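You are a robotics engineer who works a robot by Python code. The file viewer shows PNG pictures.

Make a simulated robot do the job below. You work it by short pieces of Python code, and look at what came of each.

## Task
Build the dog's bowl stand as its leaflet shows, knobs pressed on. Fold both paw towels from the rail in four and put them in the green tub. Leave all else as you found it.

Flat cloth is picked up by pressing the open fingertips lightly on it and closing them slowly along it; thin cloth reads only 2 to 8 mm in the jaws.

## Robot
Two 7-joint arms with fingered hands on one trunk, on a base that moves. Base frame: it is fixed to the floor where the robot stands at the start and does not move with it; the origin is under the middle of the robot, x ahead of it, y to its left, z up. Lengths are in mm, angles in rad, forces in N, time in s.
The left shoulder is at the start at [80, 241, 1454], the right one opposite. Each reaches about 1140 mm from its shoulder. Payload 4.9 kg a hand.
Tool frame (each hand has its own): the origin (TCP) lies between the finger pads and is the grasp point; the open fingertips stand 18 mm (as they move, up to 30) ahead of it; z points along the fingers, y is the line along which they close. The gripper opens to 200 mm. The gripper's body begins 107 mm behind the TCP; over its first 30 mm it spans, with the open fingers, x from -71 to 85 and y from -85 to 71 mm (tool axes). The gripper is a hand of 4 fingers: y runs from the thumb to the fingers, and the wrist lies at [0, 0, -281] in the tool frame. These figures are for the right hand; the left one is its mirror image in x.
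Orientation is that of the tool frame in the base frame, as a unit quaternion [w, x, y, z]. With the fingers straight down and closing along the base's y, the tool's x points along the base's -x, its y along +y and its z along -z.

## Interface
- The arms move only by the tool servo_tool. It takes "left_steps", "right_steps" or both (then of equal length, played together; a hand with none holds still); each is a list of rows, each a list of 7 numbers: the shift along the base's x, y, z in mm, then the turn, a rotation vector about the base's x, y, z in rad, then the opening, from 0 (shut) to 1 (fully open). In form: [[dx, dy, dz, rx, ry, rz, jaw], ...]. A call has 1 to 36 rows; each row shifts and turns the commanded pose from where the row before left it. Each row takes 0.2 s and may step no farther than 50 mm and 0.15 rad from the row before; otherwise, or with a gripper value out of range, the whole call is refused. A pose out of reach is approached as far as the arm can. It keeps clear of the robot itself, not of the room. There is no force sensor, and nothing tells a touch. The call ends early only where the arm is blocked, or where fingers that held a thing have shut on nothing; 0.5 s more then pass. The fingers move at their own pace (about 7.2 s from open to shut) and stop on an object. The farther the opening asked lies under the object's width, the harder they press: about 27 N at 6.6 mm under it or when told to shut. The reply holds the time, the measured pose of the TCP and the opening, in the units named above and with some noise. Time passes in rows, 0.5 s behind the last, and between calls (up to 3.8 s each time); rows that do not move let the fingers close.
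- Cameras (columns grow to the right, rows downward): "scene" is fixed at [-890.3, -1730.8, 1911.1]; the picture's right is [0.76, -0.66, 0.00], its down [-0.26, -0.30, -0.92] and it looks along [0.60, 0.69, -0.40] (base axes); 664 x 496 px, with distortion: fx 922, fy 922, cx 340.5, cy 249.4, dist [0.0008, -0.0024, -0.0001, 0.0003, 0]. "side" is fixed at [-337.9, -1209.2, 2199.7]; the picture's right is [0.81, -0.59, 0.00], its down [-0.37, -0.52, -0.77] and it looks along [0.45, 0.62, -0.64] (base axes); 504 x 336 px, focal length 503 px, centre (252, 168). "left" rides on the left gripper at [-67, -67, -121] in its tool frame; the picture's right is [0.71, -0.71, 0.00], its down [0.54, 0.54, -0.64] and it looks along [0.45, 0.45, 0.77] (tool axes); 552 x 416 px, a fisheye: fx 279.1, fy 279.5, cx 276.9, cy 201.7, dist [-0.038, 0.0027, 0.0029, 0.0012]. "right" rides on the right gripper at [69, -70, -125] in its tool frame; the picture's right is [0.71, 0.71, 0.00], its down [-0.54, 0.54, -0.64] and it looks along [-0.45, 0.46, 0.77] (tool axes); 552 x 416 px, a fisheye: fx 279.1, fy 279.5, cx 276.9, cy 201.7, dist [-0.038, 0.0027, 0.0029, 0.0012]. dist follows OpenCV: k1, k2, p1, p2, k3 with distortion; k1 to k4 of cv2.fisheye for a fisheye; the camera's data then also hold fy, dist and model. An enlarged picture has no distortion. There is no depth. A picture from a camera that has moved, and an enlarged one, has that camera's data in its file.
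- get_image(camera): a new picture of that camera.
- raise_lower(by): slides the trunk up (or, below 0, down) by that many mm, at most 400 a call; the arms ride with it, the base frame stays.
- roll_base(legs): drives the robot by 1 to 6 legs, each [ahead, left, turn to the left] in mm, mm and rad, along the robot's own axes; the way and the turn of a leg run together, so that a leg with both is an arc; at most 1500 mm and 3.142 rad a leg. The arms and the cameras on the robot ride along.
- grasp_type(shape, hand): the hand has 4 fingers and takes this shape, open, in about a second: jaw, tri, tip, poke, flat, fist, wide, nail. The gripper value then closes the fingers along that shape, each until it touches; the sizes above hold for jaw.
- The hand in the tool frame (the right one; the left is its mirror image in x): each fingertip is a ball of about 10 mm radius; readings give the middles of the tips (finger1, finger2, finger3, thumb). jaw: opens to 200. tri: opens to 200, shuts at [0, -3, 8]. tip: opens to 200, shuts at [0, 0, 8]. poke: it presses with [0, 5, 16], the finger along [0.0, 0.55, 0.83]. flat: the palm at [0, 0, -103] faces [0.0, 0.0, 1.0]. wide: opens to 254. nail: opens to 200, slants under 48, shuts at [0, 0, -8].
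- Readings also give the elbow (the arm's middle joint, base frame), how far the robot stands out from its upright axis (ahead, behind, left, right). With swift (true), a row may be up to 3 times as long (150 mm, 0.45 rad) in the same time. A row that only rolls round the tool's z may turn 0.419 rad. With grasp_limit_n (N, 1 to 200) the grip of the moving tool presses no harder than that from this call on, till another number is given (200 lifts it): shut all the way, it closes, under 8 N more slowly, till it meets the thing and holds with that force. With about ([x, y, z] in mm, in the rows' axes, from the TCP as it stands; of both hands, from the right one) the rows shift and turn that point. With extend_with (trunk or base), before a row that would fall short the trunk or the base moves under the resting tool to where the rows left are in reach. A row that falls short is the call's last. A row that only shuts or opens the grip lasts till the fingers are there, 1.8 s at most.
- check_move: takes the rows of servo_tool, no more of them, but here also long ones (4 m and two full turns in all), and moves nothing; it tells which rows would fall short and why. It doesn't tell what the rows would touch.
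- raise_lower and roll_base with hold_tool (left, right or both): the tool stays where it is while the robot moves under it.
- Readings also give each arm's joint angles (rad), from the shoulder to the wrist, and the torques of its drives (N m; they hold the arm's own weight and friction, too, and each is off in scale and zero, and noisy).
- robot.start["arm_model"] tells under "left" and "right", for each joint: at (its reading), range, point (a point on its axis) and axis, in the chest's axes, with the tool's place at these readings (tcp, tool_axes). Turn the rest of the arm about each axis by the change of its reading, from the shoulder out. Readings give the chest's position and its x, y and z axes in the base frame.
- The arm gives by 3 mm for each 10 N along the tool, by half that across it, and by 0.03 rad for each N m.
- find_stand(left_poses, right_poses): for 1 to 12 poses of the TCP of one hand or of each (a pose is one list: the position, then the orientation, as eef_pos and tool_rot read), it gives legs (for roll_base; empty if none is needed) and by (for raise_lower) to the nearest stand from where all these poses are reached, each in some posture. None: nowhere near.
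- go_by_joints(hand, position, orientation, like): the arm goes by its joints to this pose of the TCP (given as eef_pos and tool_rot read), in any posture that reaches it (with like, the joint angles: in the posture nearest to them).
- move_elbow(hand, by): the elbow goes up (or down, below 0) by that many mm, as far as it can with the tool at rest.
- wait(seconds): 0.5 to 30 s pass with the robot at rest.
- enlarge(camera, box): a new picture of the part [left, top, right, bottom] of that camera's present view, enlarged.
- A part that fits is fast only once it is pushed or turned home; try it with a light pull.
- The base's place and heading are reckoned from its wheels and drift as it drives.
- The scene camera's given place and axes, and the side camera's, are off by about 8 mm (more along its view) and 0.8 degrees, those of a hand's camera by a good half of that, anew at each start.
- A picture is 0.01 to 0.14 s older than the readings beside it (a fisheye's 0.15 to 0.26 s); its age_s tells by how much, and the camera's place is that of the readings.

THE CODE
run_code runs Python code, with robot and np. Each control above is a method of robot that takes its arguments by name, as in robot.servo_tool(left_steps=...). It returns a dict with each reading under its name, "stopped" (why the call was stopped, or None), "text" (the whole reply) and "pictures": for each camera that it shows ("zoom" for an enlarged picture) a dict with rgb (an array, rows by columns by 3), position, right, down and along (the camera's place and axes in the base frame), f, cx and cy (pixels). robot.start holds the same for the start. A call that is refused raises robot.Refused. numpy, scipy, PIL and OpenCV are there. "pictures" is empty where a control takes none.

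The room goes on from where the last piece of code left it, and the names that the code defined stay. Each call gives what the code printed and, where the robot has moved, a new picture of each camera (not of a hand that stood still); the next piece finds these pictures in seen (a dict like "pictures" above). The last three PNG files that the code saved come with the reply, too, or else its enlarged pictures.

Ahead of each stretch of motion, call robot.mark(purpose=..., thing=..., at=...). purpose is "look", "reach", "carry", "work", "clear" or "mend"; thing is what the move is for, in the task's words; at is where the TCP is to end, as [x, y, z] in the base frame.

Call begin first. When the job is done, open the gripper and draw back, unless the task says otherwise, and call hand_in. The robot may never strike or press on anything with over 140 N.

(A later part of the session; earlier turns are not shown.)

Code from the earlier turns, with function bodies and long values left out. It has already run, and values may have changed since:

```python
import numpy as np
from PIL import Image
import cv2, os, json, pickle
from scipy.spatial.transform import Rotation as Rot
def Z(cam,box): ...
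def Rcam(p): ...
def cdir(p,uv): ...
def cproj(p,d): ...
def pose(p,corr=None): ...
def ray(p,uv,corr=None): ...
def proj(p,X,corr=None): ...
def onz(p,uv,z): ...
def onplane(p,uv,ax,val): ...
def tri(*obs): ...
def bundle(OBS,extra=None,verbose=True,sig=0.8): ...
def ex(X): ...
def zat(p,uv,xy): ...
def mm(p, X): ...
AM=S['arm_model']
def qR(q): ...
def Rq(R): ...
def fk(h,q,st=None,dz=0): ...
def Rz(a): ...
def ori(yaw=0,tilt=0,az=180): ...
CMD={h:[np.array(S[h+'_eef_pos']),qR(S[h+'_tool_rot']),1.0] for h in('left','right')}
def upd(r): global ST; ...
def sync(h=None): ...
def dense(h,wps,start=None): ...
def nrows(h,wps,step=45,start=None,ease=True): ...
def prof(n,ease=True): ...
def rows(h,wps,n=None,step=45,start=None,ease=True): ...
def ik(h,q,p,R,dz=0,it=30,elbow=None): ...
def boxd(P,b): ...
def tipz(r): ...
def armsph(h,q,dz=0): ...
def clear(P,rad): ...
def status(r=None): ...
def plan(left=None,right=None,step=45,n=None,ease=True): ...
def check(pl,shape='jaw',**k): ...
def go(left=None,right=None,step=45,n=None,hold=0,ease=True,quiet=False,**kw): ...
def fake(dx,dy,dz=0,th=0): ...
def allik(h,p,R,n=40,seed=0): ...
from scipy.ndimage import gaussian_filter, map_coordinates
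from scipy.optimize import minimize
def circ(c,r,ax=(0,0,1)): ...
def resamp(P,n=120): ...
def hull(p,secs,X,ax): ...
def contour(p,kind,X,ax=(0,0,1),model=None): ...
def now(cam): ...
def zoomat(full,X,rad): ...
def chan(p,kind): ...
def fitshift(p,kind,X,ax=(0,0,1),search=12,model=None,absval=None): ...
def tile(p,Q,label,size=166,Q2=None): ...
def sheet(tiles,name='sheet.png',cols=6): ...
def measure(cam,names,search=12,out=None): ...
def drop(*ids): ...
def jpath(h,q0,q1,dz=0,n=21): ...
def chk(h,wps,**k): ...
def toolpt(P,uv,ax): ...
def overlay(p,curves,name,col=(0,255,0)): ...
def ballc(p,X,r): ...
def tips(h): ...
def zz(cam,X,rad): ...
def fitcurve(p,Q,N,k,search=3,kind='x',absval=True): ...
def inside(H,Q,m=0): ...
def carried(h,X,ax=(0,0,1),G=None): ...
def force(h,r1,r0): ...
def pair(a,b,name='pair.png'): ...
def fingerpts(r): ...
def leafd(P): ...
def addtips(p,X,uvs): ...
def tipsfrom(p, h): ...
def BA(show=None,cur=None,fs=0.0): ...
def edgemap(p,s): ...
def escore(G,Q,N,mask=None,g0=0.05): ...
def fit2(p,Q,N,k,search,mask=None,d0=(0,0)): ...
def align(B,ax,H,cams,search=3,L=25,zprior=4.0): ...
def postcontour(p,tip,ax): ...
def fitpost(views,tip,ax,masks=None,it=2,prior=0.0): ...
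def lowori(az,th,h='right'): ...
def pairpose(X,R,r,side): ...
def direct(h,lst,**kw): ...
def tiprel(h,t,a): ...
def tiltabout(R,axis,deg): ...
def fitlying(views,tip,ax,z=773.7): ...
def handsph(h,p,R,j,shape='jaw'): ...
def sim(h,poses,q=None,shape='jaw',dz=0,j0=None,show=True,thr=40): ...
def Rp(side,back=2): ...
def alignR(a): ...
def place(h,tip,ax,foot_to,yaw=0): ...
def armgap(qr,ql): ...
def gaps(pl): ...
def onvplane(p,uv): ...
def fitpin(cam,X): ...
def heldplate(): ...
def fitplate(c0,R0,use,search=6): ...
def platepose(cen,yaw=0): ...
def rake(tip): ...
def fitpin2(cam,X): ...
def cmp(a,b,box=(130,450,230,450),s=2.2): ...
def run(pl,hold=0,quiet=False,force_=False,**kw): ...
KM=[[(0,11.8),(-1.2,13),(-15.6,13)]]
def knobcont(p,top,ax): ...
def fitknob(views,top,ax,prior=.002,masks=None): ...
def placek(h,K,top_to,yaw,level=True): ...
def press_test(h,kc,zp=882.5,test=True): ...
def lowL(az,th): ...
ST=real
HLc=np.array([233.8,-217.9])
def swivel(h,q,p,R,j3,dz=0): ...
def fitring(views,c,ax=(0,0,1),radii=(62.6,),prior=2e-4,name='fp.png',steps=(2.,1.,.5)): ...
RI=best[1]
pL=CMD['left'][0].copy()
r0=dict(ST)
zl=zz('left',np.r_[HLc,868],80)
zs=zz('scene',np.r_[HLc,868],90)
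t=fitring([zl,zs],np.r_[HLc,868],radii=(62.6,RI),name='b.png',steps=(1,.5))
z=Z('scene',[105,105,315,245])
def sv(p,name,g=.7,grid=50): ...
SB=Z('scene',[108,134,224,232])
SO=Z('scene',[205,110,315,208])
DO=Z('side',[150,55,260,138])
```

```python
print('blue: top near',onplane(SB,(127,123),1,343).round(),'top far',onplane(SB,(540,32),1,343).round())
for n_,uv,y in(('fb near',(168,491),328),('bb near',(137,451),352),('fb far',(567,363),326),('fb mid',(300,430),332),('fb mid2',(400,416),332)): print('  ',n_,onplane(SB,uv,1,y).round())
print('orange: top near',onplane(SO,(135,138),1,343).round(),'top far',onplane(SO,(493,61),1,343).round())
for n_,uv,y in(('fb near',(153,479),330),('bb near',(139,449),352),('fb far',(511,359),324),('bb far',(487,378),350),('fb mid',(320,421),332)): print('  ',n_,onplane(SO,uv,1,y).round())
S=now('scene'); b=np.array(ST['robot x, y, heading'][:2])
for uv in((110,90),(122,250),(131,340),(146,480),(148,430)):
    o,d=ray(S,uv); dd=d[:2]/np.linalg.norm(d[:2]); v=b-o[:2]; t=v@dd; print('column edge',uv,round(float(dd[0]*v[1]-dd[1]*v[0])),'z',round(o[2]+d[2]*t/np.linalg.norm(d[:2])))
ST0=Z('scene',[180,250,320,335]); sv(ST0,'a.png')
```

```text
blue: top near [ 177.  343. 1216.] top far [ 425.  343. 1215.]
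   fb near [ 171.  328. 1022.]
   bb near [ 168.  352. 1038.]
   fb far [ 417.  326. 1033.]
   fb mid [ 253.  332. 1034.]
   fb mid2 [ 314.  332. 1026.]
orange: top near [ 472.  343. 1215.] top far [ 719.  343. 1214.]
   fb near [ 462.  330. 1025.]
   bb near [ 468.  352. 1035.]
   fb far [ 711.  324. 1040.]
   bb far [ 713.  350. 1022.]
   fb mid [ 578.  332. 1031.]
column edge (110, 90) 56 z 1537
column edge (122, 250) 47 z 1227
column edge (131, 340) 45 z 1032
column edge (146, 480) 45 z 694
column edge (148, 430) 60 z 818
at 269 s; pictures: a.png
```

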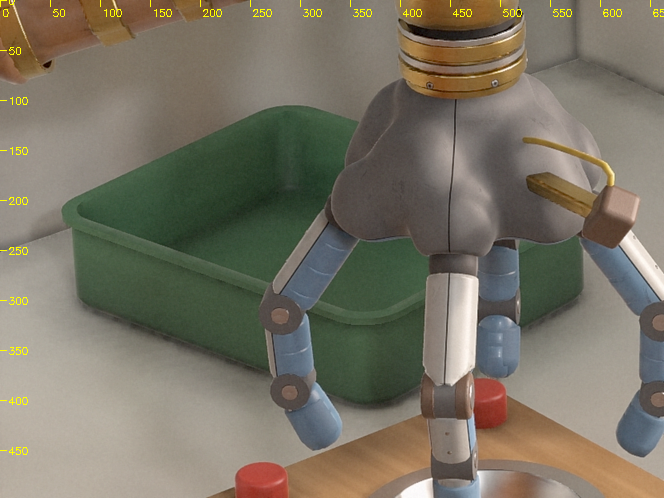

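```python
import time
def rotv(a,t):
    K_=np.array([[0,-a[2],a[1]],[a[2],0,-a[0]],[-a[1],a[0],0]]); return np.eye(3)+np.sin(t)*K_+(1-np.cos(t))*K_@K_
MP={h:(np.array(AM[h]['point']),np.array(AM[h]['axis'])/np.linalg.norm(AM[h]['axis'],axis=1)[:,None],np.array(AM[h]['at']),np.array(AM[h]['tcp']),np.array(AM[h]['tool_axes']).T,*np.array(AM[h]['range']).T) for h in('left','right')}
def fk2(h,q,ch):
    P,A,at,tcp,TA,lo,hi=MP[h]; R=ch[1].copy(); t=ch[0].copy(); ps=[];ax=[]
    for i in range(7):
        ps.append(R@P[i]+t); ax.append(R@A[i]); Ri=rotv(A[i],q[i]-at[i]); t=t+R@(P[i]-Ri@P[i]); R=R@Ri
    return R@tcp+t,R@TA,np.array(ps),np.array(ax)
def chest(x,y,th,z): 
    return np.array([x,y,z])+Rz(th)@[9,-3,0], Rz(th)@np.array(ST['chest axes']).T if False else Rz(th)
def chnow(): return np.array(ST['chest position']),np.array(ST['chest axes']).T
def ik2(h,q,p,R,ch,j3=None,it=40):
    q=np.array(q,float); lo,hi=MP[h][5:7]; mid=(lo+hi)/2
    for k in range(it):
        t,Rt,ps,ax=fk2(h,q,ch); e=np.r_[(p-t)/300,Rot.from_matrix(R@Rt.T).as_rotvec()]
        J=np.vstack([np.cross(ax,t-ps).T/300,ax.T])
        if j3 is not None: J=np.vstack([J,np.eye(7)[2]*.5]); e=np.r_[e,(j3-q[2])*.5]
        if np.abs(e).max()<5e-4: break
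        w=1/(1+(np.abs(q-mid)/((hi-lo)/2))**12*20); dq=w*(J.T@np.linalg.solve((J*w)@J.T+1e-4*np.eye(len(e)),e))
        q=np.clip(q+dq*min(1,.4/np.abs(dq).max()),lo,hi)
    return q,np.abs(e).max()
def margin(h,q): lo,hi=MP[h][5:7]; m=np.minimum(q-lo,hi-q); m[3]=min(hi[3]-q[3],q[3]-.35); return m.min()
def asph(ps):
    sh,el,wr=ps[1],ps[3],ps[5]
    return np.array([sh+(el-sh)*t for t in np.linspace(.2,1,8)]+[el+(wr-el)*t for t in np.linspace(.1,1,10)]),np.array([50]*8+[45]*4+[38]*6)
def lean(yaw,lx,ly):
    """tool yaw; wrist leaned by lx deg toward +x and ly deg toward +y"""
    return rotv([1,0,0],-np.radians(ly))@rotv([0,1,0],np.radians(lx))@ori(yaw)
print(lean(45,-20,-18)[:,2], lean(45,0,0)@[69,-70,-125], lean(-45,0,0)@[-67,-67,-121])
RLr=lean(-45,-24,-18); RRr=lean(45,-24,-18); Zm=Rz(-90); Rl=rotv([0,1,0],np.radians(-20))
ut=np.array([-.209,.978,0]); vt=np.array([.978,.209,0]); TC=np.array([450,222,0.])
POS={'blue':(((196,341,1215),RLr),((400,341,1215),RRr)),
 'orange':(((491,341,1215),RLr),((695,341,1215),RRr)),
 'lay0':(((310,205,950),Zm@RLr),((310,0,950),Zm@RRr)),
 'lay1':(((120,205,795),Rl@Zm@RLr),((120,0,795),Rl@Zm@RRr)),
 'M':(((130,102,785),lean(-135,-22,0)),((270,102,785),lean(45,22,0))),
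 'tub0':((TC+70*ut+55*vt+[0,0,900],Rz(-78)@lean(-135,-15,0)),(TC-70*ut+55*vt+[0,0,900],Rz(-78)@lean(45,15,0))),
 'tub1':((TC+70*ut-45*vt+[0,0,815],Rz(-78)@lean(-135,-15,0)),(TC-70*ut-45*vt+[0,0,815],Rz(-78)@lean(45,15,0)))}
def best(h,p,R,ch,j3s):
    out=[]
    for j3 in j3s:
        for q7 in(0,):
            q0=[0,.8,j3,1.5,-j3*.9 if h=='left' else -j3*.9,-1.5,q7]
            q,e=ik2(h,q0,np.array(p,float),R,ch,j3)
            if e<2e-3:
                c=min(v for k,v in clear(*asph(fk2(h,q,ch)[2])).items()); out.append((round(margin(h,q),2),round(c),q))
    return out
t0=time.time()
for st in((-187,-207,35),(-150,-150,30),(-120,-120,25),(-100,-170,40)):
  print('stand',st)
  for n_,(l,r_) in POS.items():
    for z in((1585,1680) if n_ in('blue','orange') else (1480,1585)):
        ch=chest(*st,z); L=best('left',*l,ch,(-.8,-.3,.2)); Rr=best('right',*r_,ch,(-1.5,-1.,-.4))
        f=lambda o:' '.join(f'{m:.2f}/{c}' for m,c,q in o)
        print(f'  {n_:6s} {z} L {f(L):32s} R {f(Rr)}')
print(time.time()-t0)
```

```text
[ 0.342  0.29  -0.894] [  0.707 -98.288 125.   ] [ -0.    -94.752 121.   ]
stand (-187, -207, 35)
  blue   1585 L 0.04/110 0.03/110 0.03/110       R 0.52/110 0.31/110 0.26/110
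  blue   1680 L 0.28/110 0.28/110 0.28/110       R 0.61/110 0.46/110 0.44/110
  orange 1585 L 0.37/83 0.33/101 0.35/110        R 0.26/110 0.26/110 0.26/110
  orange 1680 L 0.53/110 0.51/110 0.53/110       R -0.14/111 -0.14/111 -0.14/111
  lay0   1480 L 0.26/-37 0.16/-37 0.09/-37       R 
  lay0   1585 L 0.44/-37 0.36/-37 0.30/-37       R 
  lay1   1480 L 0.23/53 0.39/53 0.50/53          R 
  lay1   1585 L 0.42/53 0.58/53 0.67/53          R 0.08/199 0.11/206 0.14/215
  M      1480 L 0.53/196 0.53/196                R 0.51/176 0.29/147 0.19/142
  M      1585 L 0.78/196 0.79/196                R 0.66/180 0.56/180 0.46/180
  tub0   1480 L -0.01/-59 -0.02/-59 -0.02/-57    R 0.79/74 0.55/78 0.40/85
  tub0   1585 L                                  R 0.62/85 0.62/86 0.62/91
  tub1   1480 L 0.53/-60 0.44/-56 0.33/-56       R 0.77/133 0.57/138 0.48/138
  tub1   1585 L                                  R 0.73/136 0.73/138 0.73/138
stand (-150, -150, 30)
  blue   1585 L                                  R 0.44/110 0.22/110 0.19/110
  blue   1680 L 0.17/110 0.17/110 0.17/110       R 0.52/110 0.38/110 0.37/110
  orange 1585 L 0.22/33 0.20/63 0.23/110         R 0.61/110 0.61/110 0.61/110
  orange 1680 L 0.40/90 0.39/110 0.42/110        R 0.47/110 0.47/110 0.47/110
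  lay0   1480 L 0.15/-37 0.11/-37 0.08/-37       R 
  lay0   1585 L 0.34/-37 0.31/-37 0.30/-37       R 
  lay1   1480 L 0.32/53 0.57/53                  R 
  lay1   1585 L 0.51/53 0.73/53                  R 0.27/216 0.11/205 0.12/207
  M      1480 L 0.43/196 0.43/179                R 0.40/155 0.21/134 0.14/130
  M      1585 L 0.61/196 0.64/179                R 0.63/180 0.47/180 0.39/180
  tub0   1480 L 0.41/-61 0.30/-59 0.25/-55       R 0.72/69 0.46/76 0.33/85
  tub0   1585 L 0.36/-52 0.35/-61 0.35/-58       R 0.82/82 0.67/85 0.56/90
  tub1   1480 L 0.39/-62 0.31/-56 0.27/-56       R 0.67/135 0.49/138 0.43/138
  tub1   1585 L 0.61/-61 0.48/-57 0.35/-56       R 0.89/137 0.74/138 0.68/138
stand (-120, -120, 25)
  blue   1585 L                                  R 0.40/110 0.19/110 0.16/110
  blue   1680 L 0.04/110 0.04/110 0.04/110       R 0.48/110 0.35/110 0.35/110
  orange 1585 L 0.13/-1 0.12/47 0.15/97          R 0.73/110 0.65/110 0.55/110
  orange 1680 L 0.32/70 0.33/93 0.35/110         R 0.61/110 0.61/110 0.60/110
  lay0   1480 L 0.07/-37 0.07/-37 0.08/-37       R 
  lay0   1585 L 0.26/-37 0.29/-37 0.31/-37       R 0.00/168
  lay1   1480 L 0.21/53 0.55/53                  R 
  lay1   1585 L 0.39/53 0.66/53                  R 0.10/204 0.10/203
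  M      1480 L 0.38/196 0.38/65                 R 0.34/145 0.17/130 0.12/125
  M      1585 L 0.48/196 0.53/68                 R 0.58/180 0.43/180 0.38/180
  tub0   1480 L 0.30/-70 0.19/-58 0.14/-57       R 0.68/66 0.42/76 0.30/85
  tub0   1585 L 0.51/-60 0.43/-59 0.39/-57       R 0.84/81 0.63/84 0.53/90
  tub1   1480 L 0.30/-61 0.24/-56 0.21/-56       R 0.62/136 0.46/138 0.41/135
  tub1   1585 L 0.55/-61 0.50/-57 0.40/-56       R 0.84/138 0.71/138 0.66/138
stand (-100, -170, 40)
  blue   1585 L                                  R 0.32/110 0.11/110 0.10/110
  blue   1680 L 0.20/110 0.20/110 0.20/110       R 0.39/110 0.28/110 0.29/110
  orange 1585 L 0.24/42 0.22/77 0.24/110         R 0.75/110 0.53/110 0.44/110
  orange 1680 L 0.42/102 0.41/110 0.43/110       R 0.83/110 0.68/110 0.61/110
  lay0   1480 L 0.14/-37 0.09/-37 0.05/-37       R 
  lay0   1585 L 0.32/-37 0.29/-37 0.27/-37       R 
  lay1   1480 L 0.28/53 0.48/53                  R 
  lay1   1585 L 0.47/53 0.65/53                  R 0.03/185 0.04/187
  M      1480 L 0.43/196 0.43/196                R 0.24/126 0.15/123 0.13/122
  M      1585 L 0.60/196 0.63/196                R 0.51/180 0.40/180 0.38/180
  tub0   1480 L 0.41/-60 0.30/-63 0.25/-54       R 0.59/57 0.35/71 0.25/82
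  tub0   1585 L 0.30/-57 0.30/-62 0.30/-55       R 0.74/72 0.56/82 0.49/87
  tub1   1480 L 0.39/-60 0.31/-56 0.27/-56       R 0.51/138 0.42/127 0.39/125
  tub1   1585 L 0.56/-59 0.43/-56 0.30/-56       R 0.75/138 0.67/138 0.64/138
1.5836377143859863
at 269 s; pictures: none, as the robot has not moved
```

```python
YL,YR=-135,135
POS={'blue':(((196,341,1215),lean(YL,-22,-14)),((400,341,1215),lean(YR,-22,-14))),
 'blueup':(((180,250,1350),lean(YL,-22,-35)),((384,250,1350),lean(YR,-22,-35))),
 'orange':(((491,341,1215),lean(YL,-22,-14)),((695,341,1215),lean(YR,-22,-14))),
 'lay0':(((117,205,950),lean(YL,-22,-14)),((321,205,950),lean(YR,-22,-14))),
 'lay1':(((117,30,795),lean(YL,-22,-28)),((321,30,795),lean(YR,-22,-28))),
 'M':(((220,185,780),lean(YL,0,10)),((220,45,780),lean(YR,0,-12))),
 'tub0':((TC+72*ut+55*vt+[0,0,900],Rz(12)@lean(YL,-20,0)),(TC-72*ut+55*vt+[0,0,900],Rz(12)@lean(YR,-20,-12))),
 'tub1':((TC+72*ut-45*vt+[0,0,820],Rz(12)@lean(YL,-15,0)),(TC-72*ut-45*vt+[0,0,820],Rz(12)@lean(YR,-15,-12)))}
def best(h,p,R,ch,j3s,flip=False):
    out=[]
    for j3 in j3s:
        q0=[0,.8,j3,1.5,-j3*.9,-1.5,0] if not flip else [0,1.2,j3,1.5,-2,1.4,.8]
        q,e=ik2(h,q0,np.array(p,float),R,ch,j3)
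        if e<2e-3: out.append((round(margin(h,q),2),q))
    return out
res=[]
for x in(-220,-187,-150,-110):
  for y in(-207,-160,-120):
    for th in(30,40,50):
      if np.hypot(x+390,y-270)<445: continue
      row={}
      for grp,names,zs in(('b',('blue','blueup'),(1680,1760)),('o',('orange',),(1585,1680,1760)),('t',('lay0','lay1','M','tub0','tub1'),(1480,1540,1600))):
        sc=[]
        for z in zs:
            ch=chest(x,y,th,z); m=9
            for n_ in names:
                l,r_=POS[n_]; a=best('left',*l,ch,(-.2,)); b=best('right',*r_,ch,(-1.6,),True)
                m=min(m,a[0][0] if a else -1,b[0][0] if b else -1)
            sc.append((m,z))
        row[grp]=max(sc)
      res.append((min(v[0] for v in row.values()),(x,y,th),row))
for r_ in sorted(res,key=lambda a:-a[0])[:12]: print(r_[0],r_[1],{k:(float(v[0]),v[1]) for k,v in r_[2].items()})
```

```text
-1 (-220, -207, 30) {'b': (0.19, 1760), 'o': (-1.0, 1760), 't': (-1.0, 1600)}
-1 (-220, -207, 40) {'b': (0.16, 1760), 'o': (-0.03, 1585), 't': (-1.0, 1600)}
-1 (-220, -207, 50) {'b': (0.1, 1760), 'o': (0.48, 1585), 't': (-1.0, 1600)}
-1 (-220, -160, 30) {'b': (0.18, 1760), 'o': (-1.0, 1760), 't': (-1.0, 1600)}
-1 (-220, -160, 40) {'b': (0.12, 1760), 'o': (0.35, 1585), 't': (-1.0, 1600)}
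-1 (-220, -160, 50) {'b': (0.05, 1760), 'o': (0.56, 1680), 't': (-1.0, 1600)}
-1 (-187, -207, 30) {'b': (0.12, 1760), 'o': (-1.0, 1760), 't': (-1.0, 1600)}
-1 (-187, -207, 40) {'b': (0.12, 1760), 'o': (0.31, 1585), 't': (-1.0, 1600)}
-1 (-187, -207, 50) {'b': (0.07, 1680), 'o': (0.5, 1680), 't': (-1.0, 1600)}
-1 (-187, -160, 30) {'b': (0.11, 1760), 'o': (0.2, 1585), 't': (-1.0, 1600)}
-1 (-187, -160, 40) {'b': (0.06, 1760), 'o': (0.44, 1680), 't': (-1.0, 1600)}
-1 (-187, -160, 50) {'b': (0.03, 1680), 'o': (0.56, 1680), 't': (-1.0, 1600)}
at 269 s; pictures: none, as the robot has not moved
```

```python
np.set_printoptions(suppress=True,linewidth=200)
def sols(h,p,R,ch,j3s):
    out=[]
    for j3 in j3s:
        for q0 in([0,.8,j3,1.5,-j3*.9,-1.5,0],[0,.8,j3,1.5,-j3*.9,-1.5,2],[0,.8,j3,1.5,-j3*.9,-1.5,-2],[0,1.2,j3,1.5,-2,1.4,.8],[0,1.2,j3,1.5,-2,1.4,-2]):
            q,e=ik2(h,q0,np.array(p,float),R,ch,j3)
            if e<2e-3 and not any(np.abs(q-o).max()<.1 for o in out): out.append(q)
    return out
for n_,(l,r_) in POS.items():
    z=1680 if n_ in('blue','blueup','orange') else 1500
    ch=chest(-187,-190,42,z)
    for h,a,j in(('left',l,(-.3,)),('right',r_,(-1.6,))):
        for q in sols(h,*a,ch,j): print(n_,h[0],round(margin(h,q),2),q.round(2),fk2(h,q,ch)[2][3].round())
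```

```text
blue l 0.21 [ 0.1   0.12 -0.3   2.12  0.03 -1.8  -1.35] [-212.  107. 1241.]
blue r 0.56 [ 0.35  1.16 -1.6   1.52  0.72 -1.45 -1.92] [ 400. -122. 1503.]
blue r 0.44 [ 0.35  1.16 -1.6   1.52 -2.42  1.45  1.22] [ 400. -122. 1503.]
blueup l 0.02 [-0.3   0.14 -0.3   2.42 -0.5  -1.98 -1.38] [-188.   77. 1243.]
blueup r 0.45 [ 0.74  1.15 -1.6   2.12  0.57 -1.44 -1.74] [ 445. -274. 1501.]
blueup r 0.29 [ 0.74  1.16 -1.6   2.12 -2.57  1.44  1.4 ] [ 445. -274. 1501.]
orange l 0.51 [-0.22  0.69 -0.3   1.26  0.06 -1.5  -1.06] [  -5.  188. 1361.]
orange r 0.33 [ 0.25  1.3  -1.6   0.68  1.11 -1.   -2.57] [ 399.  -78. 1564.]
orange r 0.33 [ 0.25  1.3  -1.6   0.68 -2.03  1.    0.57] [ 399.  -78. 1564.]
lay0 l 0.28 [-0.05 -0.28 -0.3   2.29 -0.14 -1.58 -1.28] [-343.  -18. 1059.]
lay0 r 0.35 [ 0.69  0.62 -1.6   1.88  0.21 -1.66 -2.13] [ 295. -260. 1138.]
lay1 l 0.66 [-0.75 -0.3  -0.3   1.87 -0.66 -1.35 -0.52] [-382.   35. 1061.]
M l 0.32 [-0.13  0.2  -0.3   1.45  0.22 -1.69 -1.08] [-175.  106. 1069.]
tub0 l 0.64 [-0.25  0.67 -0.3   0.99  0.2  -1.29 -0.81] [  -6.  179. 1176.]
tub0 r 0.41 [ 0.87  0.8  -1.6   1.58  0.53 -1.26 -2.59] [ 361. -317. 1191.]
tub0 r 0.25 [ 0.87  0.8  -1.6   1.58 -2.61  1.26  0.55] [ 361. -317. 1191.]
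tub1 l 0.66 [-0.19  0.46 -0.3   1.16  0.15 -1.34 -0.84] [ -78.  154. 1118.]
tub1 r 0.27 [ 0.99  0.5  -1.6   1.62  0.35 -1.31 -2.73] [ 255. -328. 1109.]
tub1 r 0.07 [ 0.99  0.5  -1.6   1.62 -2.8   1.31  0.41] [ 255. -328. 1109.]
at 269 s; pictures: none, as the robot has not moved
```

```python
for n_ in('lay0','lay1','M','tub0','tub1'):
  for z in(1400,1500):
    ch=chest(-187,-190,40,z); p,R=POS[n_][1]
    for j in(-1.9,-1.5,-1.,-.5):
        s=''
        for nm,RR in(('135',R),('45',R@Rz(90))):
            for q in sols('right',p,RR,ch,(j,)): s+=f' | {nm}{"F" if q[5]>0 else "N"} m{margin("right",q):.2f} '+(str(q.round(2)) if nm=='135' else f'q7 {q[6]:.2f}')
        print(n_,z,j,s)
```

```text
lay0 1400 -1.9  | 135N m0.55 [ 0.48  1.37 -1.9   2.    0.8  -1.45 -1.52] | 135F m0.53 [ 0.48  1.37 -1.9   1.99 -2.34  1.45  1.62] | 45N m0.55 q7 0.05
lay0 1400 -1.5  | 135N m0.19 [ 0.56  0.79 -1.5   2.    0.39 -1.82 -2.04] | 135F m0.11 [ 0.56  0.79 -1.5   2.   -2.75  1.82  1.1 ] | 45N m0.19 q7 -0.47 | 45F m0.11 q7 2.67
lay0 1400 -1.0  | 135N m0.10 [ 0.33  0.4  -1.    2.    0.   -1.91 -2.49] | 45N m0.10 q7 -0.92
lay0 1400 -0.5  | 135N m0.11 [-0.06  0.27 -0.5   2.   -0.17 -1.89 -2.69] | 45N m0.11 q7 -1.12
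lay0 1500 -1.9  | 135N m0.55 [ 0.53  1.09 -1.9   1.86  0.56 -1.46 -1.67] | 135F m0.28 [ 0.53  1.09 -1.9   1.86 -2.58  1.46  1.48] | 45N m0.55 q7 -0.10
lay0 1500 -1.5  | 135N m0.34 [ 0.62  0.54 -1.5   1.86  0.15 -1.67 -2.22] | 45N m0.34 q7 -0.65
lay0 1500 -1.0  | 135N m0.33 [ 0.37  0.24 -1.    1.86 -0.11 -1.68 -2.56] | 45N m0.33 q7 -0.99
lay0 1500 -0.5  | 135N m0.32 [-0.05  0.16 -0.5   1.86 -0.21 -1.66 -2.68] | 45N m0.35 q7 -1.11
lay1 1400 -1.9 
lay1 1400 -1.5 
lay1 1400 -1.0 
lay1 1400 -0.5  | 45N m0.40 q7 -1.69
lay1 1500 -1.9 
lay1 1500 -1.5 
lay1 1500 -1.0 
lay1 1500 -0.5  | 135N m0.07 [ 0.61 -0.45 -0.5   1.93  0.01 -0.95  2.93] | 45N m0.64 q7 -1.78
M 1400 -1.9 
M 1400 -1.5 
M 1400 -1.0  | 135N m0.10 [ 1.04 -0.48 -1.    2.1  -0.22 -1.71  2.9 ] | 45N m0.30 q7 -1.81
M 1400 -0.5  | 45N m0.26 q7 -1.44
M 1500 -1.9 
M 1500 -1.5 
M 1500 -1.0 
M 1500 -0.5  | 45N m0.51 q7 -1.49
tub0 1400 -1.9  | 135N m0.67 [ 0.75  1.33 -1.9   1.71  0.89 -1.1  -2.21] | 135F m0.62 [ 0.75  1.33 -1.9   1.71 -2.25  1.1   0.93] | 45N m0.67 q7 -0.64 | 45F m0.50 q7 2.50
tub0 1400 -1.5  | 135N m0.42 [ 0.82  0.89 -1.5   1.72  0.62 -1.43 -2.58] | 135F m0.34 [ 0.81  0.89 -1.5   1.71 -2.53  1.43  0.56] | 45N m0.58 q7 -1.01 | 45F m0.34 q7 2.13
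tub0 1400 -1.0  | 135N m0.06 [ 0.63  0.53 -1.    1.71  0.31 -1.61 -2.94] | 135F m0.03 [ 0.63  0.53 -1.    1.71 -2.84  1.61  0.2 ] | 45N m0.39 q7 -1.37 | 45F m0.03 q7 1.77
tub0 1400 -0.5  | 45N m0.35 q7 -1.59
tub0 1500 -1.9  | 135N m0.67 [ 0.75  1.13 -1.9   1.56  0.74 -1.05 -2.29] | 135F m0.46 [ 0.75  1.13 -1.9   1.56 -2.4   1.05  0.85] | 45N m0.67 q7 -0.72 | 45F m0.46 q7 2.42
tub0 1500 -1.5  | 135N m0.33 [ 0.81  0.74 -1.5   1.56  0.48 -1.29 -2.67] | 135F m0.20 [ 0.81  0.74 -1.5   1.56 -2.66  1.29  0.47] | 45N m0.71 q7 -1.10 | 45F m0.20 q7 2.04
tub0 1500 -1.0  | 135N m0.01 [ 0.63  0.44 -1.    1.56  0.23 -1.41 -3.  ] | 45N m0.59 q7 -1.43
tub0 1500 -0.5  | 45N m0.57 q7 -1.61
tub1 1400 -1.9  | 135N m0.67 [ 0.82  1.08 -1.9   1.79  0.73 -1.21 -2.23] | 135F m0.45 [ 0.82  1.08 -1.9   1.79 -2.41  1.21  0.92] | 45N m0.67 q7 -0.66 | 45F m0.45 q7 2.49
tub1 1400 -1.5  | 135N m0.30 [ 0.91  0.57 -1.5   1.79  0.41 -1.51 -2.7 ] | 135F m0.13 [ 0.91  0.57 -1.5   1.79 -2.73  1.51  0.44] | 45N m0.50 q7 -1.13 | 45F m0.14 q7 2.01
tub1 1400 -1.0  | 45N m0.40 q7 -1.45
tub1 1400 -0.5  | 45N m0.38 q7 -1.58
tub1 1500 -1.9  | 135N m0.66 [ 0.82  0.88 -1.9   1.59  0.59 -1.11 -2.34] | 135F m0.31 [ 0.82  0.88 -1.9   1.59 -2.55  1.11  0.8 ] | 45N m0.67 q7 -0.77 | 45F m0.31 q7 2.37
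tub1 1500 -1.5  | 135N m0.21 [ 0.91  0.45 -1.5   1.59  0.31 -1.32 -2.79] | 135F m0.03 [ 0.91  0.45 -1.5   1.59 -2.83  1.32  0.35] | 45N m0.69 q7 -1.22 | 45F m0.03 q7 1.92
tub1 1500 -1.0  | 45N m0.63 q7 -1.49
tub1 1500 -0.5  | 45N m0.62 q7 -1.60
at 269 s; pictures: none, as the robot has not moved
```

```python
YL,YR=-135,45
POS={'blue':(((196,341,1215),lean(YL,-22,-14)),((400,341,1215),lean(YR,-22,-14))),
 'blueup':(((190,260,1290),lean(YL,-22,-35)),((394,260,1290),lean(YR,-22,-35))),
 'orange':(((491,341,1215),lean(YL,-22,-14)),((695,341,1215),lean(YR,-22,-14))),
 'lay0':(((112,215,950),lean(YL,-22,-14)),((316,215,950),lean(YR,-22,-14))),
 'lay1':(((112,45,795),lean(YL,-22,-14)),((316,45,795),lean(YR,-22,-14))),
 'M':(((215,200,780),lean(YL,0,10)),((215,55,780),lean(YR,0,-12))),
 'tub0':((TC+72*ut+55*vt+[0,0,900],Rz(12)@lean(YL,-20,0)),(TC-72*ut+55*vt+[0,0,900],Rz(12)@lean(YR,-20,-12))),
 'tub1':((TC+72*ut-45*vt+[0,0,820],Rz(12)@lean(YL,-15,0)),(TC-72*ut-45*vt+[0,0,820],Rz(12)@lean(YR,-15,-12)))}
res=[]
for x in(-250,-187,-130):
  for y in(-230,-170,-120):
    for th in(25,35,45):
      if np.hypot(x+390,y-270)<445: continue
      row={}
      for grp,names,zs in(('b',('blue','blueup'),(1620,1700,1780)),('o',('orange',),(1540,1620,1700)),('t',('lay0','lay1','M','tub0','tub1'),(1420,1500,1580))):
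        sc=[]
        for z in zs:
            ch=chest(x,y,th,z); m=9
            for n_ in names:
                l,r_=POS[n_]; a=best('left',*l,ch,(-.2,)); b=best('right',*r_,ch,(-1.2 if grp!='t' else -.8,))
                m=min(m,a[0][0] if a else -1,b[0][0] if b else -1)
            sc.append((m,z))
        row[grp]=max(sc)
      res.append((min(v[0] for v in row.values()),(x,y,th),row))
for r_ in sorted(res,key=lambda a:-a[0])[:14]: print(r_[0],r_[1],{k:(float(v[0]),v[1]) for k,v in r_[2].items()})
```

```text
0.32 (-187, -230, 45) {'b': (0.42, 1780), 'o': (0.32, 1540), 't': (0.32, 1500)}
0.3 (-187, -170, 35) {'b': (0.3, 1780), 'o': (0.31, 1620), 't': (0.37, 1580)}
0.3 (-130, -230, 45) {'b': (0.3, 1780), 'o': (0.45, 1700), 't': (0.4, 1580)}
0.21 (-130, -230, 35) {'b': (0.21, 1780), 'o': (0.22, 1620), 't': (0.33, 1580)}
0.19 (-130, -170, 35) {'b': (0.19, 1780), 'o': (0.4, 1700), 't': (0.29, 1580)}
0.18 (-250, -170, 45) {'b': (0.43, 1780), 'o': (0.39, 1540), 't': (0.18, 1420)}
0.13 (-187, -170, 45) {'b': (0.4, 1780), 'o': (0.5, 1700), 't': (0.13, 1420)}
0.11 (-130, -170, 25) {'b': (0.11, 1780), 'o': (0.18, 1620), 't': (0.24, 1580)}
0.11 (-130, -120, 25) {'b': (0.11, 1780), 'o': (0.33, 1700), 't': (0.22, 1580)}
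-1 (-250, -230, 25) {'b': (0.28, 1780), 'o': (-1.0, 1700), 't': (0.39, 1580)}
-1 (-250, -230, 35) {'b': (0.46, 1780), 'o': (-1.0, 1700), 't': (0.34, 1500)}
-1 (-250, -230, 45) {'b': (0.49, 1780), 'o': (-1.0, 1700), 't': (0.2, 1420)}
-1 (-250, -170, 25) {'b': (0.34, 1780), 'o': (-1.0, 1700), 't': (0.4, 1580)}
-1 (-250, -170, 35) {'b': (0.42, 1780), 'o': (-1.0, 1700), 't': (0.32, 1500)}
at 269 s; pictures: none, as the robot has not moved
```

```python
def jpath2(h,q0,q1,ch,n=31):
    q0,q1=np.array(q0),np.array(q1); P=[];mh={};ma={}
    for t in np.linspace(0,1,n):
        p,R,ps,_=fk2(h,q0+(q1-q0)*t,ch); P.append(p)
        for m,c in((mh,clear(*handsph(h,p,R,.4))),(ma,clear(*asph(ps)))):
            for k,v in c.items(): m[k]=min(m.get(k,1e9),round(v))
    P=np.array(P); u=P[-1]-P[0]; L=np.linalg.norm(u); u/=L; t=np.clip((P-P[0])@u,0,L)
    return round(np.linalg.norm(P-P[0]-t[:,None]*u,axis=1).max()),{k:v for k,v in mh.items() if v<130},{k:v for k,v in ma.items() if v<130},P
ch=chest(-187,-200,38,1745); qr=np.array(ST['right_joint angles']); ql=np.array(ST['left_joint angles'])
print(fk2('right',qr,ch)[0].round(),fk2('left',ql,ch)[0].round())
for p,R in(((390,270,1310),lean(45,-22,-14)),((380,230,1380),lean(45,-22,-30)),((360,200,1430),lean(45,-15,-45)),((340,190,1480),lean(45,-10,-55))):
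    for j3 in(-1.6,-1.2):
        q=[s for s in sols('right',p,R,ch,(j3,)) if s[5]<0][0]; d,a,b,P=jpath2('right',qr,q,ch); print(p,j3,q.round(2),d,a,b,P[::6].round().tolist())
```

```text
[ 320.  -43. 1360.] [ 149.   53. 1089.]
(390, 270, 1310) -1.6 [ 0.39  1.16 -1.6   1.7   0.72 -1.53 -0.33] 356 {'wally': -35, 'rail': 71} {} [[320.0, -43.0, 1360.0], [159.0, 120.0, 1433.0], [155.0, 285.0, 1572.0], [293.0, 396.0, 1602.0], [412.0, 393.0, 1470.0], [390.0, 270.0, 1310.0]]
(390, 270, 1310) -1.2 [ 0.32  0.8  -1.2   1.7   0.37 -1.74 -0.67] 446 {'wally': -33, 'rail': 71} {} [[320.0, -43.0, 1360.0], [150.0, 162.0, 1469.0], [162.0, 318.0, 1664.0], [337.0, 399.0, 1712.0], [461.0, 388.0, 1535.0], [390.0, 270.0, 1310.0]]
(380, 230, 1380) -1.6 [ 0.63  1.12 -1.6   2.03  0.58 -1.47 -0.23] 332 {'wally': 40} {} [[320.0, -43.0, 1360.0], [147.0, 96.0, 1437.0], [126.0, 231.0, 1587.0], [249.0, 324.0, 1643.0], [374.0, 330.0, 1540.0], [380.0, 230.0, 1380.0]]
(380, 230, 1380) -1.2 [ 0.52  0.66 -1.2   2.04  0.29 -1.68 -0.68] 414 {'wally': 43} {} [[320.0, -43.0, 1360.0], [129.0, 139.0, 1474.0], [128.0, 265.0, 1683.0], [297.0, 324.0, 1753.0], [431.0, 318.0, 1602.0], [380.0, 230.0, 1380.0]]
(360, 200, 1430) -1.6 [ 0.86  1.03 -1.6   2.24  0.56 -1.27 -0.27] 298 {'wally': 107} {} [[320.0, -43.0, 1360.0], [142.0, 71.0, 1436.0], [112.0, 184.0, 1590.0], [226.0, 261.0, 1664.0], [348.0, 272.0, 1585.0], [360.0, 200.0, 1430.0]]
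(360, 200, 1430) -1.2 [ 0.74  0.52 -1.2   2.24  0.41 -1.53 -0.77] 374 {'wally': 103} {} [[320.0, -43.0, 1360.0], [117.0, 116.0, 1477.0], [116.0, 222.0, 1693.0], [286.0, 265.0, 1770.0], [415.0, 260.0, 1634.0], [360.0, 200.0, 1430.0]]
(340, 190, 1480) -1.6 [ 0.98  1.03 -1.6   2.33  0.6  -1.1  -0.27] 264 {} {} [[320.0, -43.0, 1360.0], [141.0, 55.0, 1435.0], [103.0, 155.0, 1590.0], [203.0, 227.0, 1676.0], [322.0, 244.0, 1619.0], [340.0, 190.0, 1480.0]]
(340, 190, 1480) -1.2 [ 0.84  0.48 -1.2   2.33  0.55 -1.43 -0.79] 330 {} {} [[320.0, -43.0, 1360.0], [111.0, 103.0, 1480.0], [108.0, 198.0, 1699.0], [273.0, 237.0, 1783.0], [395.0, 235.0, 1662.0], [340.0, 190.0, 1480.0]]
at 269 s; pictures: none, as the robot has not moved
```

```python
def jdev(h,q0,q1,ch,n=15):
    P=np.array([fk2(h,q0+(q1-q0)*t,ch)[0] for t in np.linspace(0,1,n)]); u=P[-1]-P[0]; L=np.linalg.norm(u); u/=L; t=np.clip((P-P[0])@u,0,L)
    return np.linalg.norm(P-P[0]-t[:,None]*u,axis=1).max(),np.linalg.norm(np.diff(P,axis=0),axis=1).sum(),P
Rf=lean(45,-22,-14); pf=np.array([395,290,1290.])
def cost(q):
    d,L,P=jdev('right',qr,q,ch); p,R,_,_=fk2('right',q,ch)
    return L+np.linalg.norm(p-pf)+200*Rot.from_matrix(R@Rf.T).magnitude()+20*max(0,d-170)+20*max(0,P[:,1].max()-270)+2000*max(0,q[5]+.35)+2000*max(0,.25-margin('right',q))+20*max(0,min(P[0,2],P[-1,2])-P[:,2].min()-30)+1000*max(0,.3-q[4])
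outs=[]
for s in([.9,1.2,-1.7,2.2,.6,-.5,-.3],[.6,1.4,-1.9,1.9,.9,-.6,0],[.7,1.1,-1.8,2.,.4,-.8,-.3]):
    r_=minimize(cost,s,method='Powell',options=dict(maxfev=2500)); q=r_.x; d,L,P=jdev('right',qr,q,ch); p,R,ps,_=fk2('right',q,ch); outs.append(q)
    print(round(r_.fun),q.round(2),round(d),round(L),p.round(),R[:,2].round(2),'elb',ps[3].round(),P[::3].round().tolist())
```

```text
1119 [ 0.9   1.2  -2.08  2.32  0.3  -0.51  0.05] 170 614 [ 146.  188. 1379.] [-0.25  0.85 -0.46] elb [ 434. -400. 1567.] [[320.0, -43.0, 1360.0], [142.0, 3.0, 1383.0], [56.0, 76.0, 1469.0], [73.0, 158.0, 1514.0], [129.0, 202.0, 1460.0]]
934 [ 0.53  1.91 -2.24  2.32  0.3  -0.35  0.86] 170 516 [ 185.  161. 1386.] [-0.24  0.63 -0.74] elb [ 447. -250. 1874.] [[320.0, -43.0, 1360.0], [171.0, -21.0, 1376.0], [79.0, 27.0, 1425.0], [64.0, 101.0, 1451.0], [120.0, 158.0, 1424.0]]
1053 [ 0.57  1.92 -2.37  2.37  0.3  -0.35  0.82] 170 506 [ 194.   83. 1337.] [-0.23  0.53 -0.82] elb [ 452. -270. 1871.] [[320.0, -43.0, 1360.0], [166.0, -35.0, 1369.0], [74.0, -0.0, 1410.0], [62.0, 61.0, 1424.0], [125.0, 99.0, 1382.0]]
at 269 s; pictures: none, as the robot has not moved
```

```python
robot.mark(purpose='reach',thing='blue paw towel on the rail',at=[196,341,1215])
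upd(robot.raise_lower(by=165)); sync(); status()
r=upd(robot.roll_base(legs=[[18,0,0.69]])); sync(); status(); print(r['stopped'],r['stands out'],r['trunk travel left (down, up)'])
```

```text
t 272.1 stopped: None
left [233.4, -217.5, 1090.6] err [0. 0. 0.] [0. 0. 0.] w 132.7 elbow [-98.0, 30.0, 1301.0] q [-0.75 -0.08  0.11  1.92  0.01 -1.84  1.43]
right [310.0, -400.1, 1359.4] err [0. 0. 0.] [0. 0. 0.] w 70.4 elbow [193.0, -787.0, 1729.0] q [ 0.93  1.55 -1.85  2.3  -1.78  1.38  2.17]
chest [-179.2, -212.8, 1749.8] base [-187.3, -206.8, 0.005]
t 274.5 stopped: None
left [162.9, 51.6, 1090.7] err [0. 0. 0.] [0. 0. 0.] w 132.7 elbow [-251.0, 37.0, 1301.0] q [-0.75 -0.08  0.11  1.92  0.01 -1.84  1.43]
right [337.0, -43.0, 1360.4] err [0. 0. 0.] [0. 0. 0.] w 70.4 elbow [488.0, -417.0, 1730.0] q [ 0.94  1.55 -1.85  2.3  -1.78  1.38  2.17]
chest [-161.8, -204.1, 1749.9] base [-167.4, -203.5, 0.677]
None [570.0, 300.0, 350.0, 660.0] [-768.0, 72.0]
at 275 s; pictures: scene, right, left, side
```

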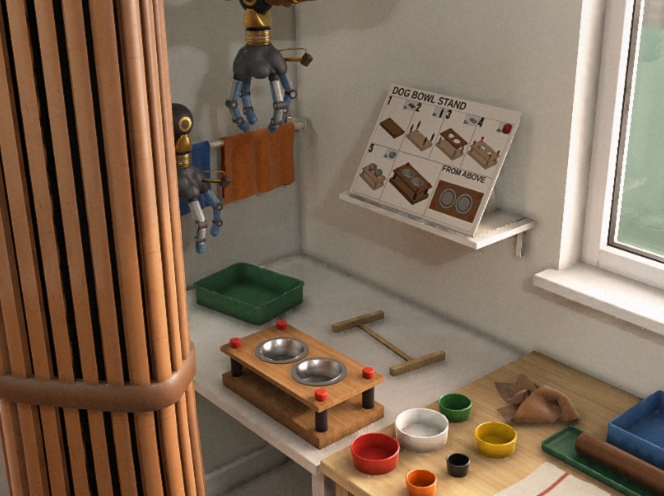

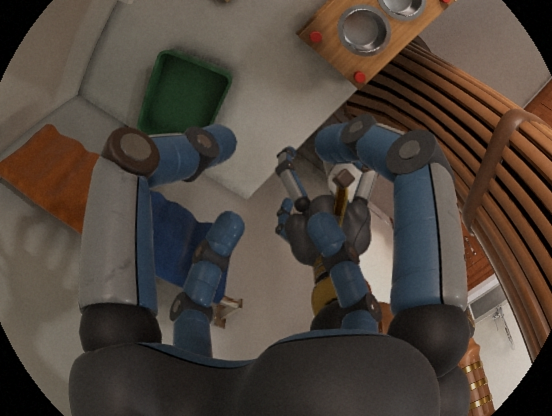

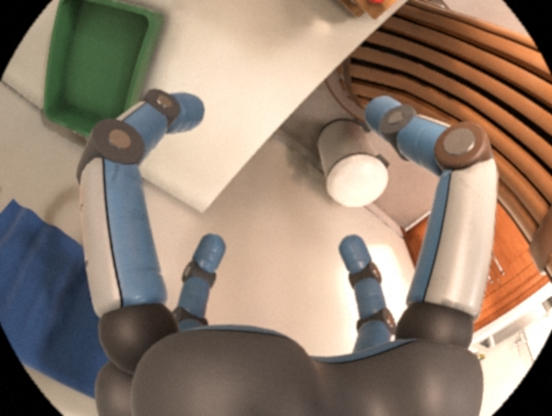

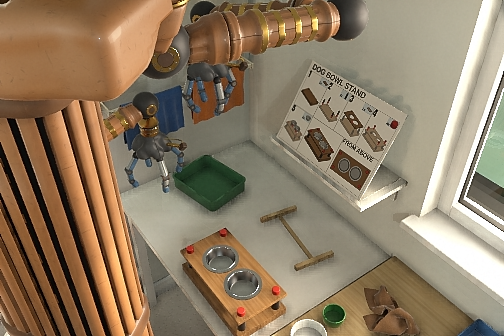

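```python
FR_=now('right'); FL_=now('left'); FS=now('scene'); FD=now('side')
tl=[]
KN={'NL':[165.7,-128.9,881],'FL':[302.0,-128.7,881],'NR':[166.2,-439.3,881],'FR':[302.8,-438.9,881]}
for n_,X in KN.items():
    for full in(FR_,FL_,FD,FS):
        X=np.array(X,float); uv=proj(full,X)[0]; H,W=full['rgb'].shape[:2]
        if not(3<uv[0]<W-3 and 3<uv[1]<H-3): continue
        z=zoomat(full,X-[0,0,8],30); uv,s,Q,d=fitshift(z,'k',X,search=10,model=KM); P=onz(z,uv,881); print(n_,full['cam'],(P-X).round(1),round(s,2)); tl.append(tile(z,Q,n_+full['cam']))
for n_,X in(('bl',[233.4,-218.6,868]),('br',[234.3,-350.5,868])):
    X=np.array(X); z=zoomat(FR_,X,80)
    if z is not None: uv,s,Q,d=fitshift(z,'w',X,search=10); print(n_,(onz(z,uv,868)-X).round(1),round(s,2)); tl.append(tile(z,Q,n_))
sheet(tl,'a.png')
TS=zoomat(FS,[450,222,800],150); TD=zoomat(FD,[450,222,800],150); TL=zoomat(FL_,[450,222,800],160); TR=zoomat(FR_,[450,222,800],160)
Image.fromarray(np.hstack([sv(TS,None)[:498],np.pad(sv(TD,None),((0,498-TD['rgb'].shape[0]),(0,0),(0,0)))]) if TS['rgb'].shape[0]>=498 and TD['rgb'].shape[0]<=498 else sv(TS,None)).save('b.png')
print([t['rgb'].shape for t in(TS,TD,TL,TR)])
Image.fromarray(np.hstack([cv2.resize(sv(TL,None),(552,552)),cv2.resize(sv(TR,None),(552,552))])).save('c.png')
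```

```text
NL right [-0.  -3.6  0. ] 0.44
NL side [-0.5  0.4  0. ] 0.52
NL scene [-0.   0.7  0. ] 0.53
FL right [ 0.7 -5.   0. ] 0.39
FL side [0.2 0.1 0. ] 0.51
FL scene [0.5 0.4 0. ] 0.52
NR side [ 0.2 -0.5  0. ] 0.45
NR scene [ 0.4  0.1 -0. ] 0.46
FR side [-0.2 -0.2  0. ] 0.45
FR scene [0.1 0.1 0. ] 0.5
bl [-0.7 -3.8  0. ] 0.27
[(498, 664, 3), (336, 504, 3), (552, 552, 3), (552, 552, 3)]
at 275 s; pictures: a.png, b.png, c.png
```

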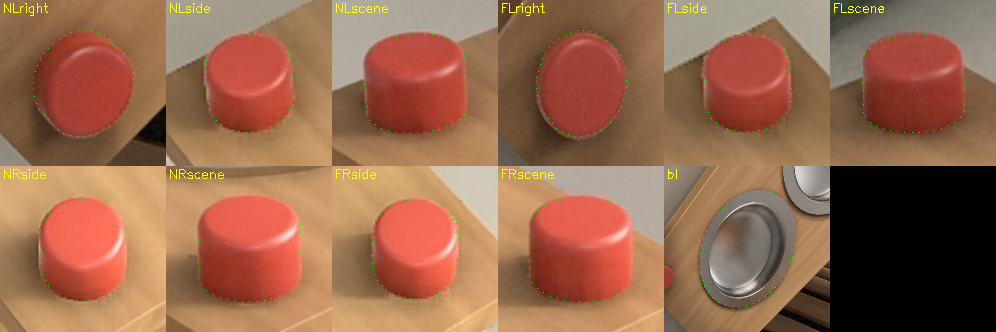

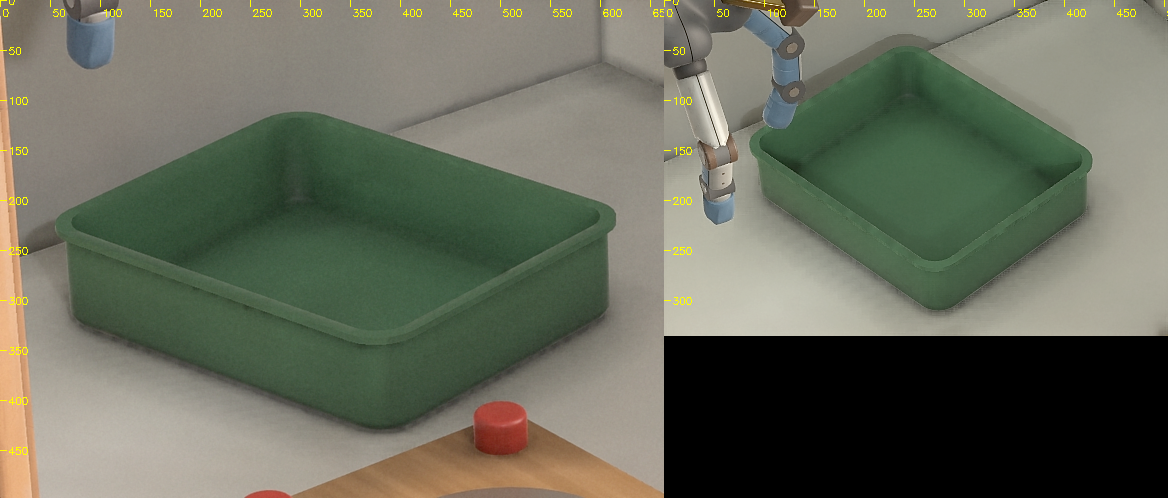

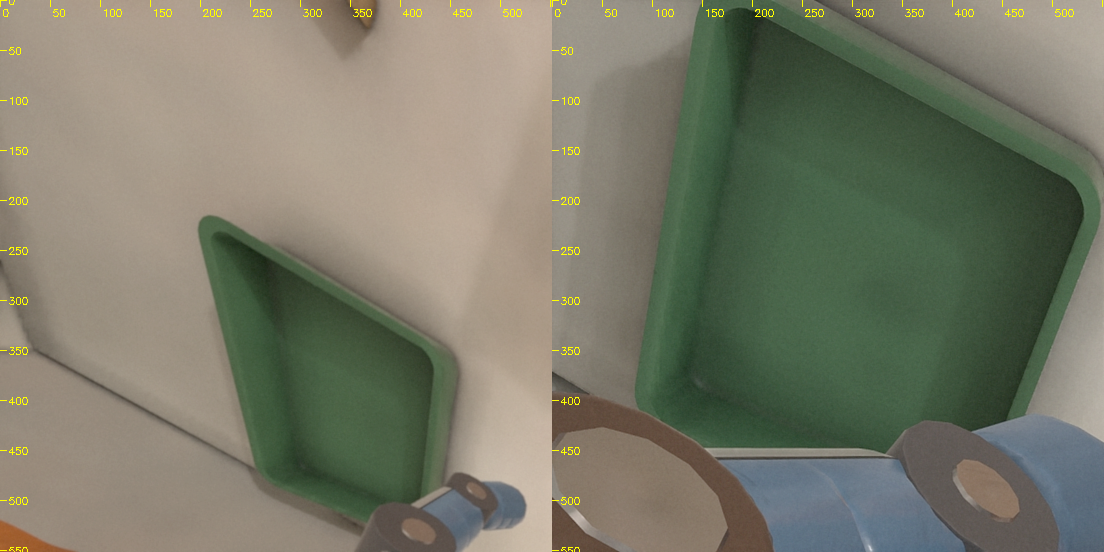

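```python
def rect(p,o,u,v,W,H,s=1.,g=.7,grid=None):
    """picture of the plane o+u*a+v*b, a in 0..W (right), b in 0..H (down), s px per mm"""
    a,b=np.meshgrid(np.arange(int(W*s))/s,np.arange(int(H*s))/s); X=np.array(o,float)+a.reshape(-1,1)*np.array(u,float)+b.reshape(-1,1)*np.array(v,float)
    uv=proj(p,X).astype(np.float32).reshape(*a.shape,2); im=cv2.remap(np.ascontiguousarray(p['rgb']),uv[...,0],uv[...,1],cv2.INTER_CUBIC)
    return (255*(im/255.)**g).astype(np.uint8)
def top(p,x0,x1,y0,y1,z,s=1.3,g=.7,step=50):
    im=rect(p,[x0,y1,z],[1,0,0],[0,-1,0],x1-x0,y1-y0,s,g)
    for x in range(int(np.ceil(x0/step))*step,int(x1),step):
        cv2.putText(im,str(x),(int((x-x0)*s)-10,10),0,.35,(255,255,0),1)
        for y in range(int(np.ceil(y0/step))*step,int(y1)+1,step): cv2.drawMarker(im,(int(round((x-x0)*s)),int(round((y1-y)*s))),(255,255,0),cv2.MARKER_CROSS,5,1)
    for y in range(int(np.ceil(y0/step))*step,int(y1),step): cv2.putText(im,str(y),(0,int((y1-y)*s)+4),0,.35,(255,255,0),1)
    return im
def rrect(c,th,L,W,r,n=14):
    P=[]
    for k,(sx,sy) in enumerate(((1,1),(-1,1),(-1,-1),(1,-1))):
        for a in np.linspace(0,np.pi/2,5)+k*np.pi/2: P.append([sx*(W/2-r)+r*np.cos(a),sy*(L/2-r)+r*np.sin(a)])
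    P=np.array(P); Q=[]
    for i in range(len(P)):
        m=n if i%5==4 else 1
        Q+=[P[i]+(P[(i+1)%len(P)]-P[i])*t for t in np.arange(m)/m]
    Q=np.array(Q); return np.c_[Q,np.zeros(len(Q))]@Rz(th).T+c
def fittub(views,x0):
    Gs=[]
    def model(x): return [rrect(x[:3],x[3],x[4],x[5],x[6]),rrect(x[:3],x[3],x[4]+2*x[7],x[5]+2*x[7],x[6]+x[7])]
    x=np.array(x0,float)
    for s in(3,1.5,.8):
        Gs=[]
        for p in views:
            I=np.log(p['rgb'].astype(float)+8); sg=max(1.2,s/mm(p,x[:3])); Gs.append([(gaussian_filter(I[...,k],sg,order=(0,1))*sg,gaussian_filter(I[...,k],sg,order=(1,0))*sg) for k in(0,1)])
        def f(x):
            sc=0
            for p,G in zip(views,Gs):
                for M in model(x):
                    Q=proj(p,M); T=np.roll(Q,-1,0)-np.roll(Q,1,0); N=np.c_[T[:,1],-T[:,0]]; N/=np.linalg.norm(N,axis=1)[:,None]; co=[Q[:,1],Q[:,0]]
                    g=sum(np.abs(map_coordinates(gx,co,order=1)*N[:,0]+map_coordinates(gy,co,order=1)*N[:,1]) for gx,gy in G); sc+=(g/(g+.06)).mean()
            return -sc+.002*(x[7]-7)**2+.0005*(x[6]-14)**2
        x=minimize(f,x,method='Powell',options=dict(xtol=.02,ftol=1e-4)).x if False else minimize(f,x,method='Nelder-Mead',options=dict(initial_simplex=np.vstack([x,x+np.eye(len(x))*s]),maxfev=1200)).x
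    return x,model(x)
Image.fromarray(np.hstack([top(p,310,610,60,390,816,1.1) for p in(TS,TD,FR_,FL_)])).save('a.png')
```

```text
at 275 s; pictures: a.png
```

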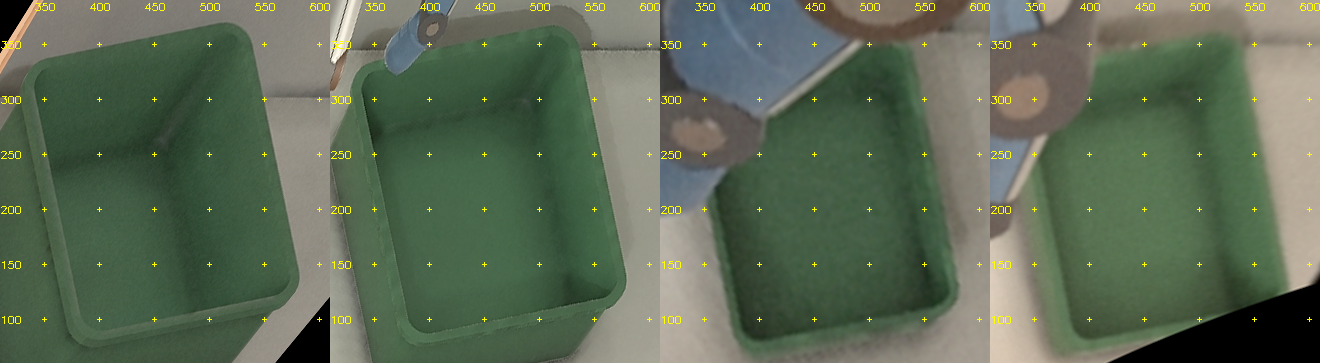

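```python
x,M=fittub([TS,TD],[455,224,817,11.5,238,186,14,8]); print(x.round(1)); TUB=x.copy()
def over(p,Ms,col=(0,255,0)):
    im=sv(p,None,grid=0)
    for M_ in Ms:
        for q in proj(p,M_): cv2.circle(im,(int(round(q[0])),int(round(q[1]))),1,col,-1)
    return im
for p in(TR,TL):
    Q=[proj(p,m) for m in M]; I=np.log(p['rgb'].astype(float)+8); sg=2.5; G=[(gaussian_filter(I[...,k],sg,order=(0,1))*sg,gaussian_filter(I[...,k],sg,order=(1,0))*sg) for k in(0,1)]
    def f(d):
        sc=0
        for m in M:
            Q=proj(p,m+[d[0],d[1],0]); T=np.roll(Q,-1,0)-np.roll(Q,1,0); N=np.c_[T[:,1],-T[:,0]]; N/=np.linalg.norm(N,axis=1)[:,None]; co=[Q[:,1],Q[:,0]]
            g=sum(np.abs(map_coordinates(gx,co,order=1)*N[:,0]+map_coordinates(gy,co,order=1)*N[:,1]) for gx,gy in G); sc+=(g/(g+.06)).mean()
        return -sc
    D=[(a,b) for a in np.arange(-6,10,.7) for b in np.arange(-12,4,.7)]; d=min(D,key=f); print(p['cam'],np.round(d,1)); p['d']=np.r_[d,0]
Image.fromarray(np.hstack([over(TS,M)[:498],over(TR,[m+TR['d'] for m in M])[:498],])).save('a.png')
```

```text
[455.7 224.2 819.5  11.8 251.4 201.2  19.2   0.4]
right [ 3.1 -5.7]
left [ 3.1 -4.3]
at 275 s; pictures: a.png
```

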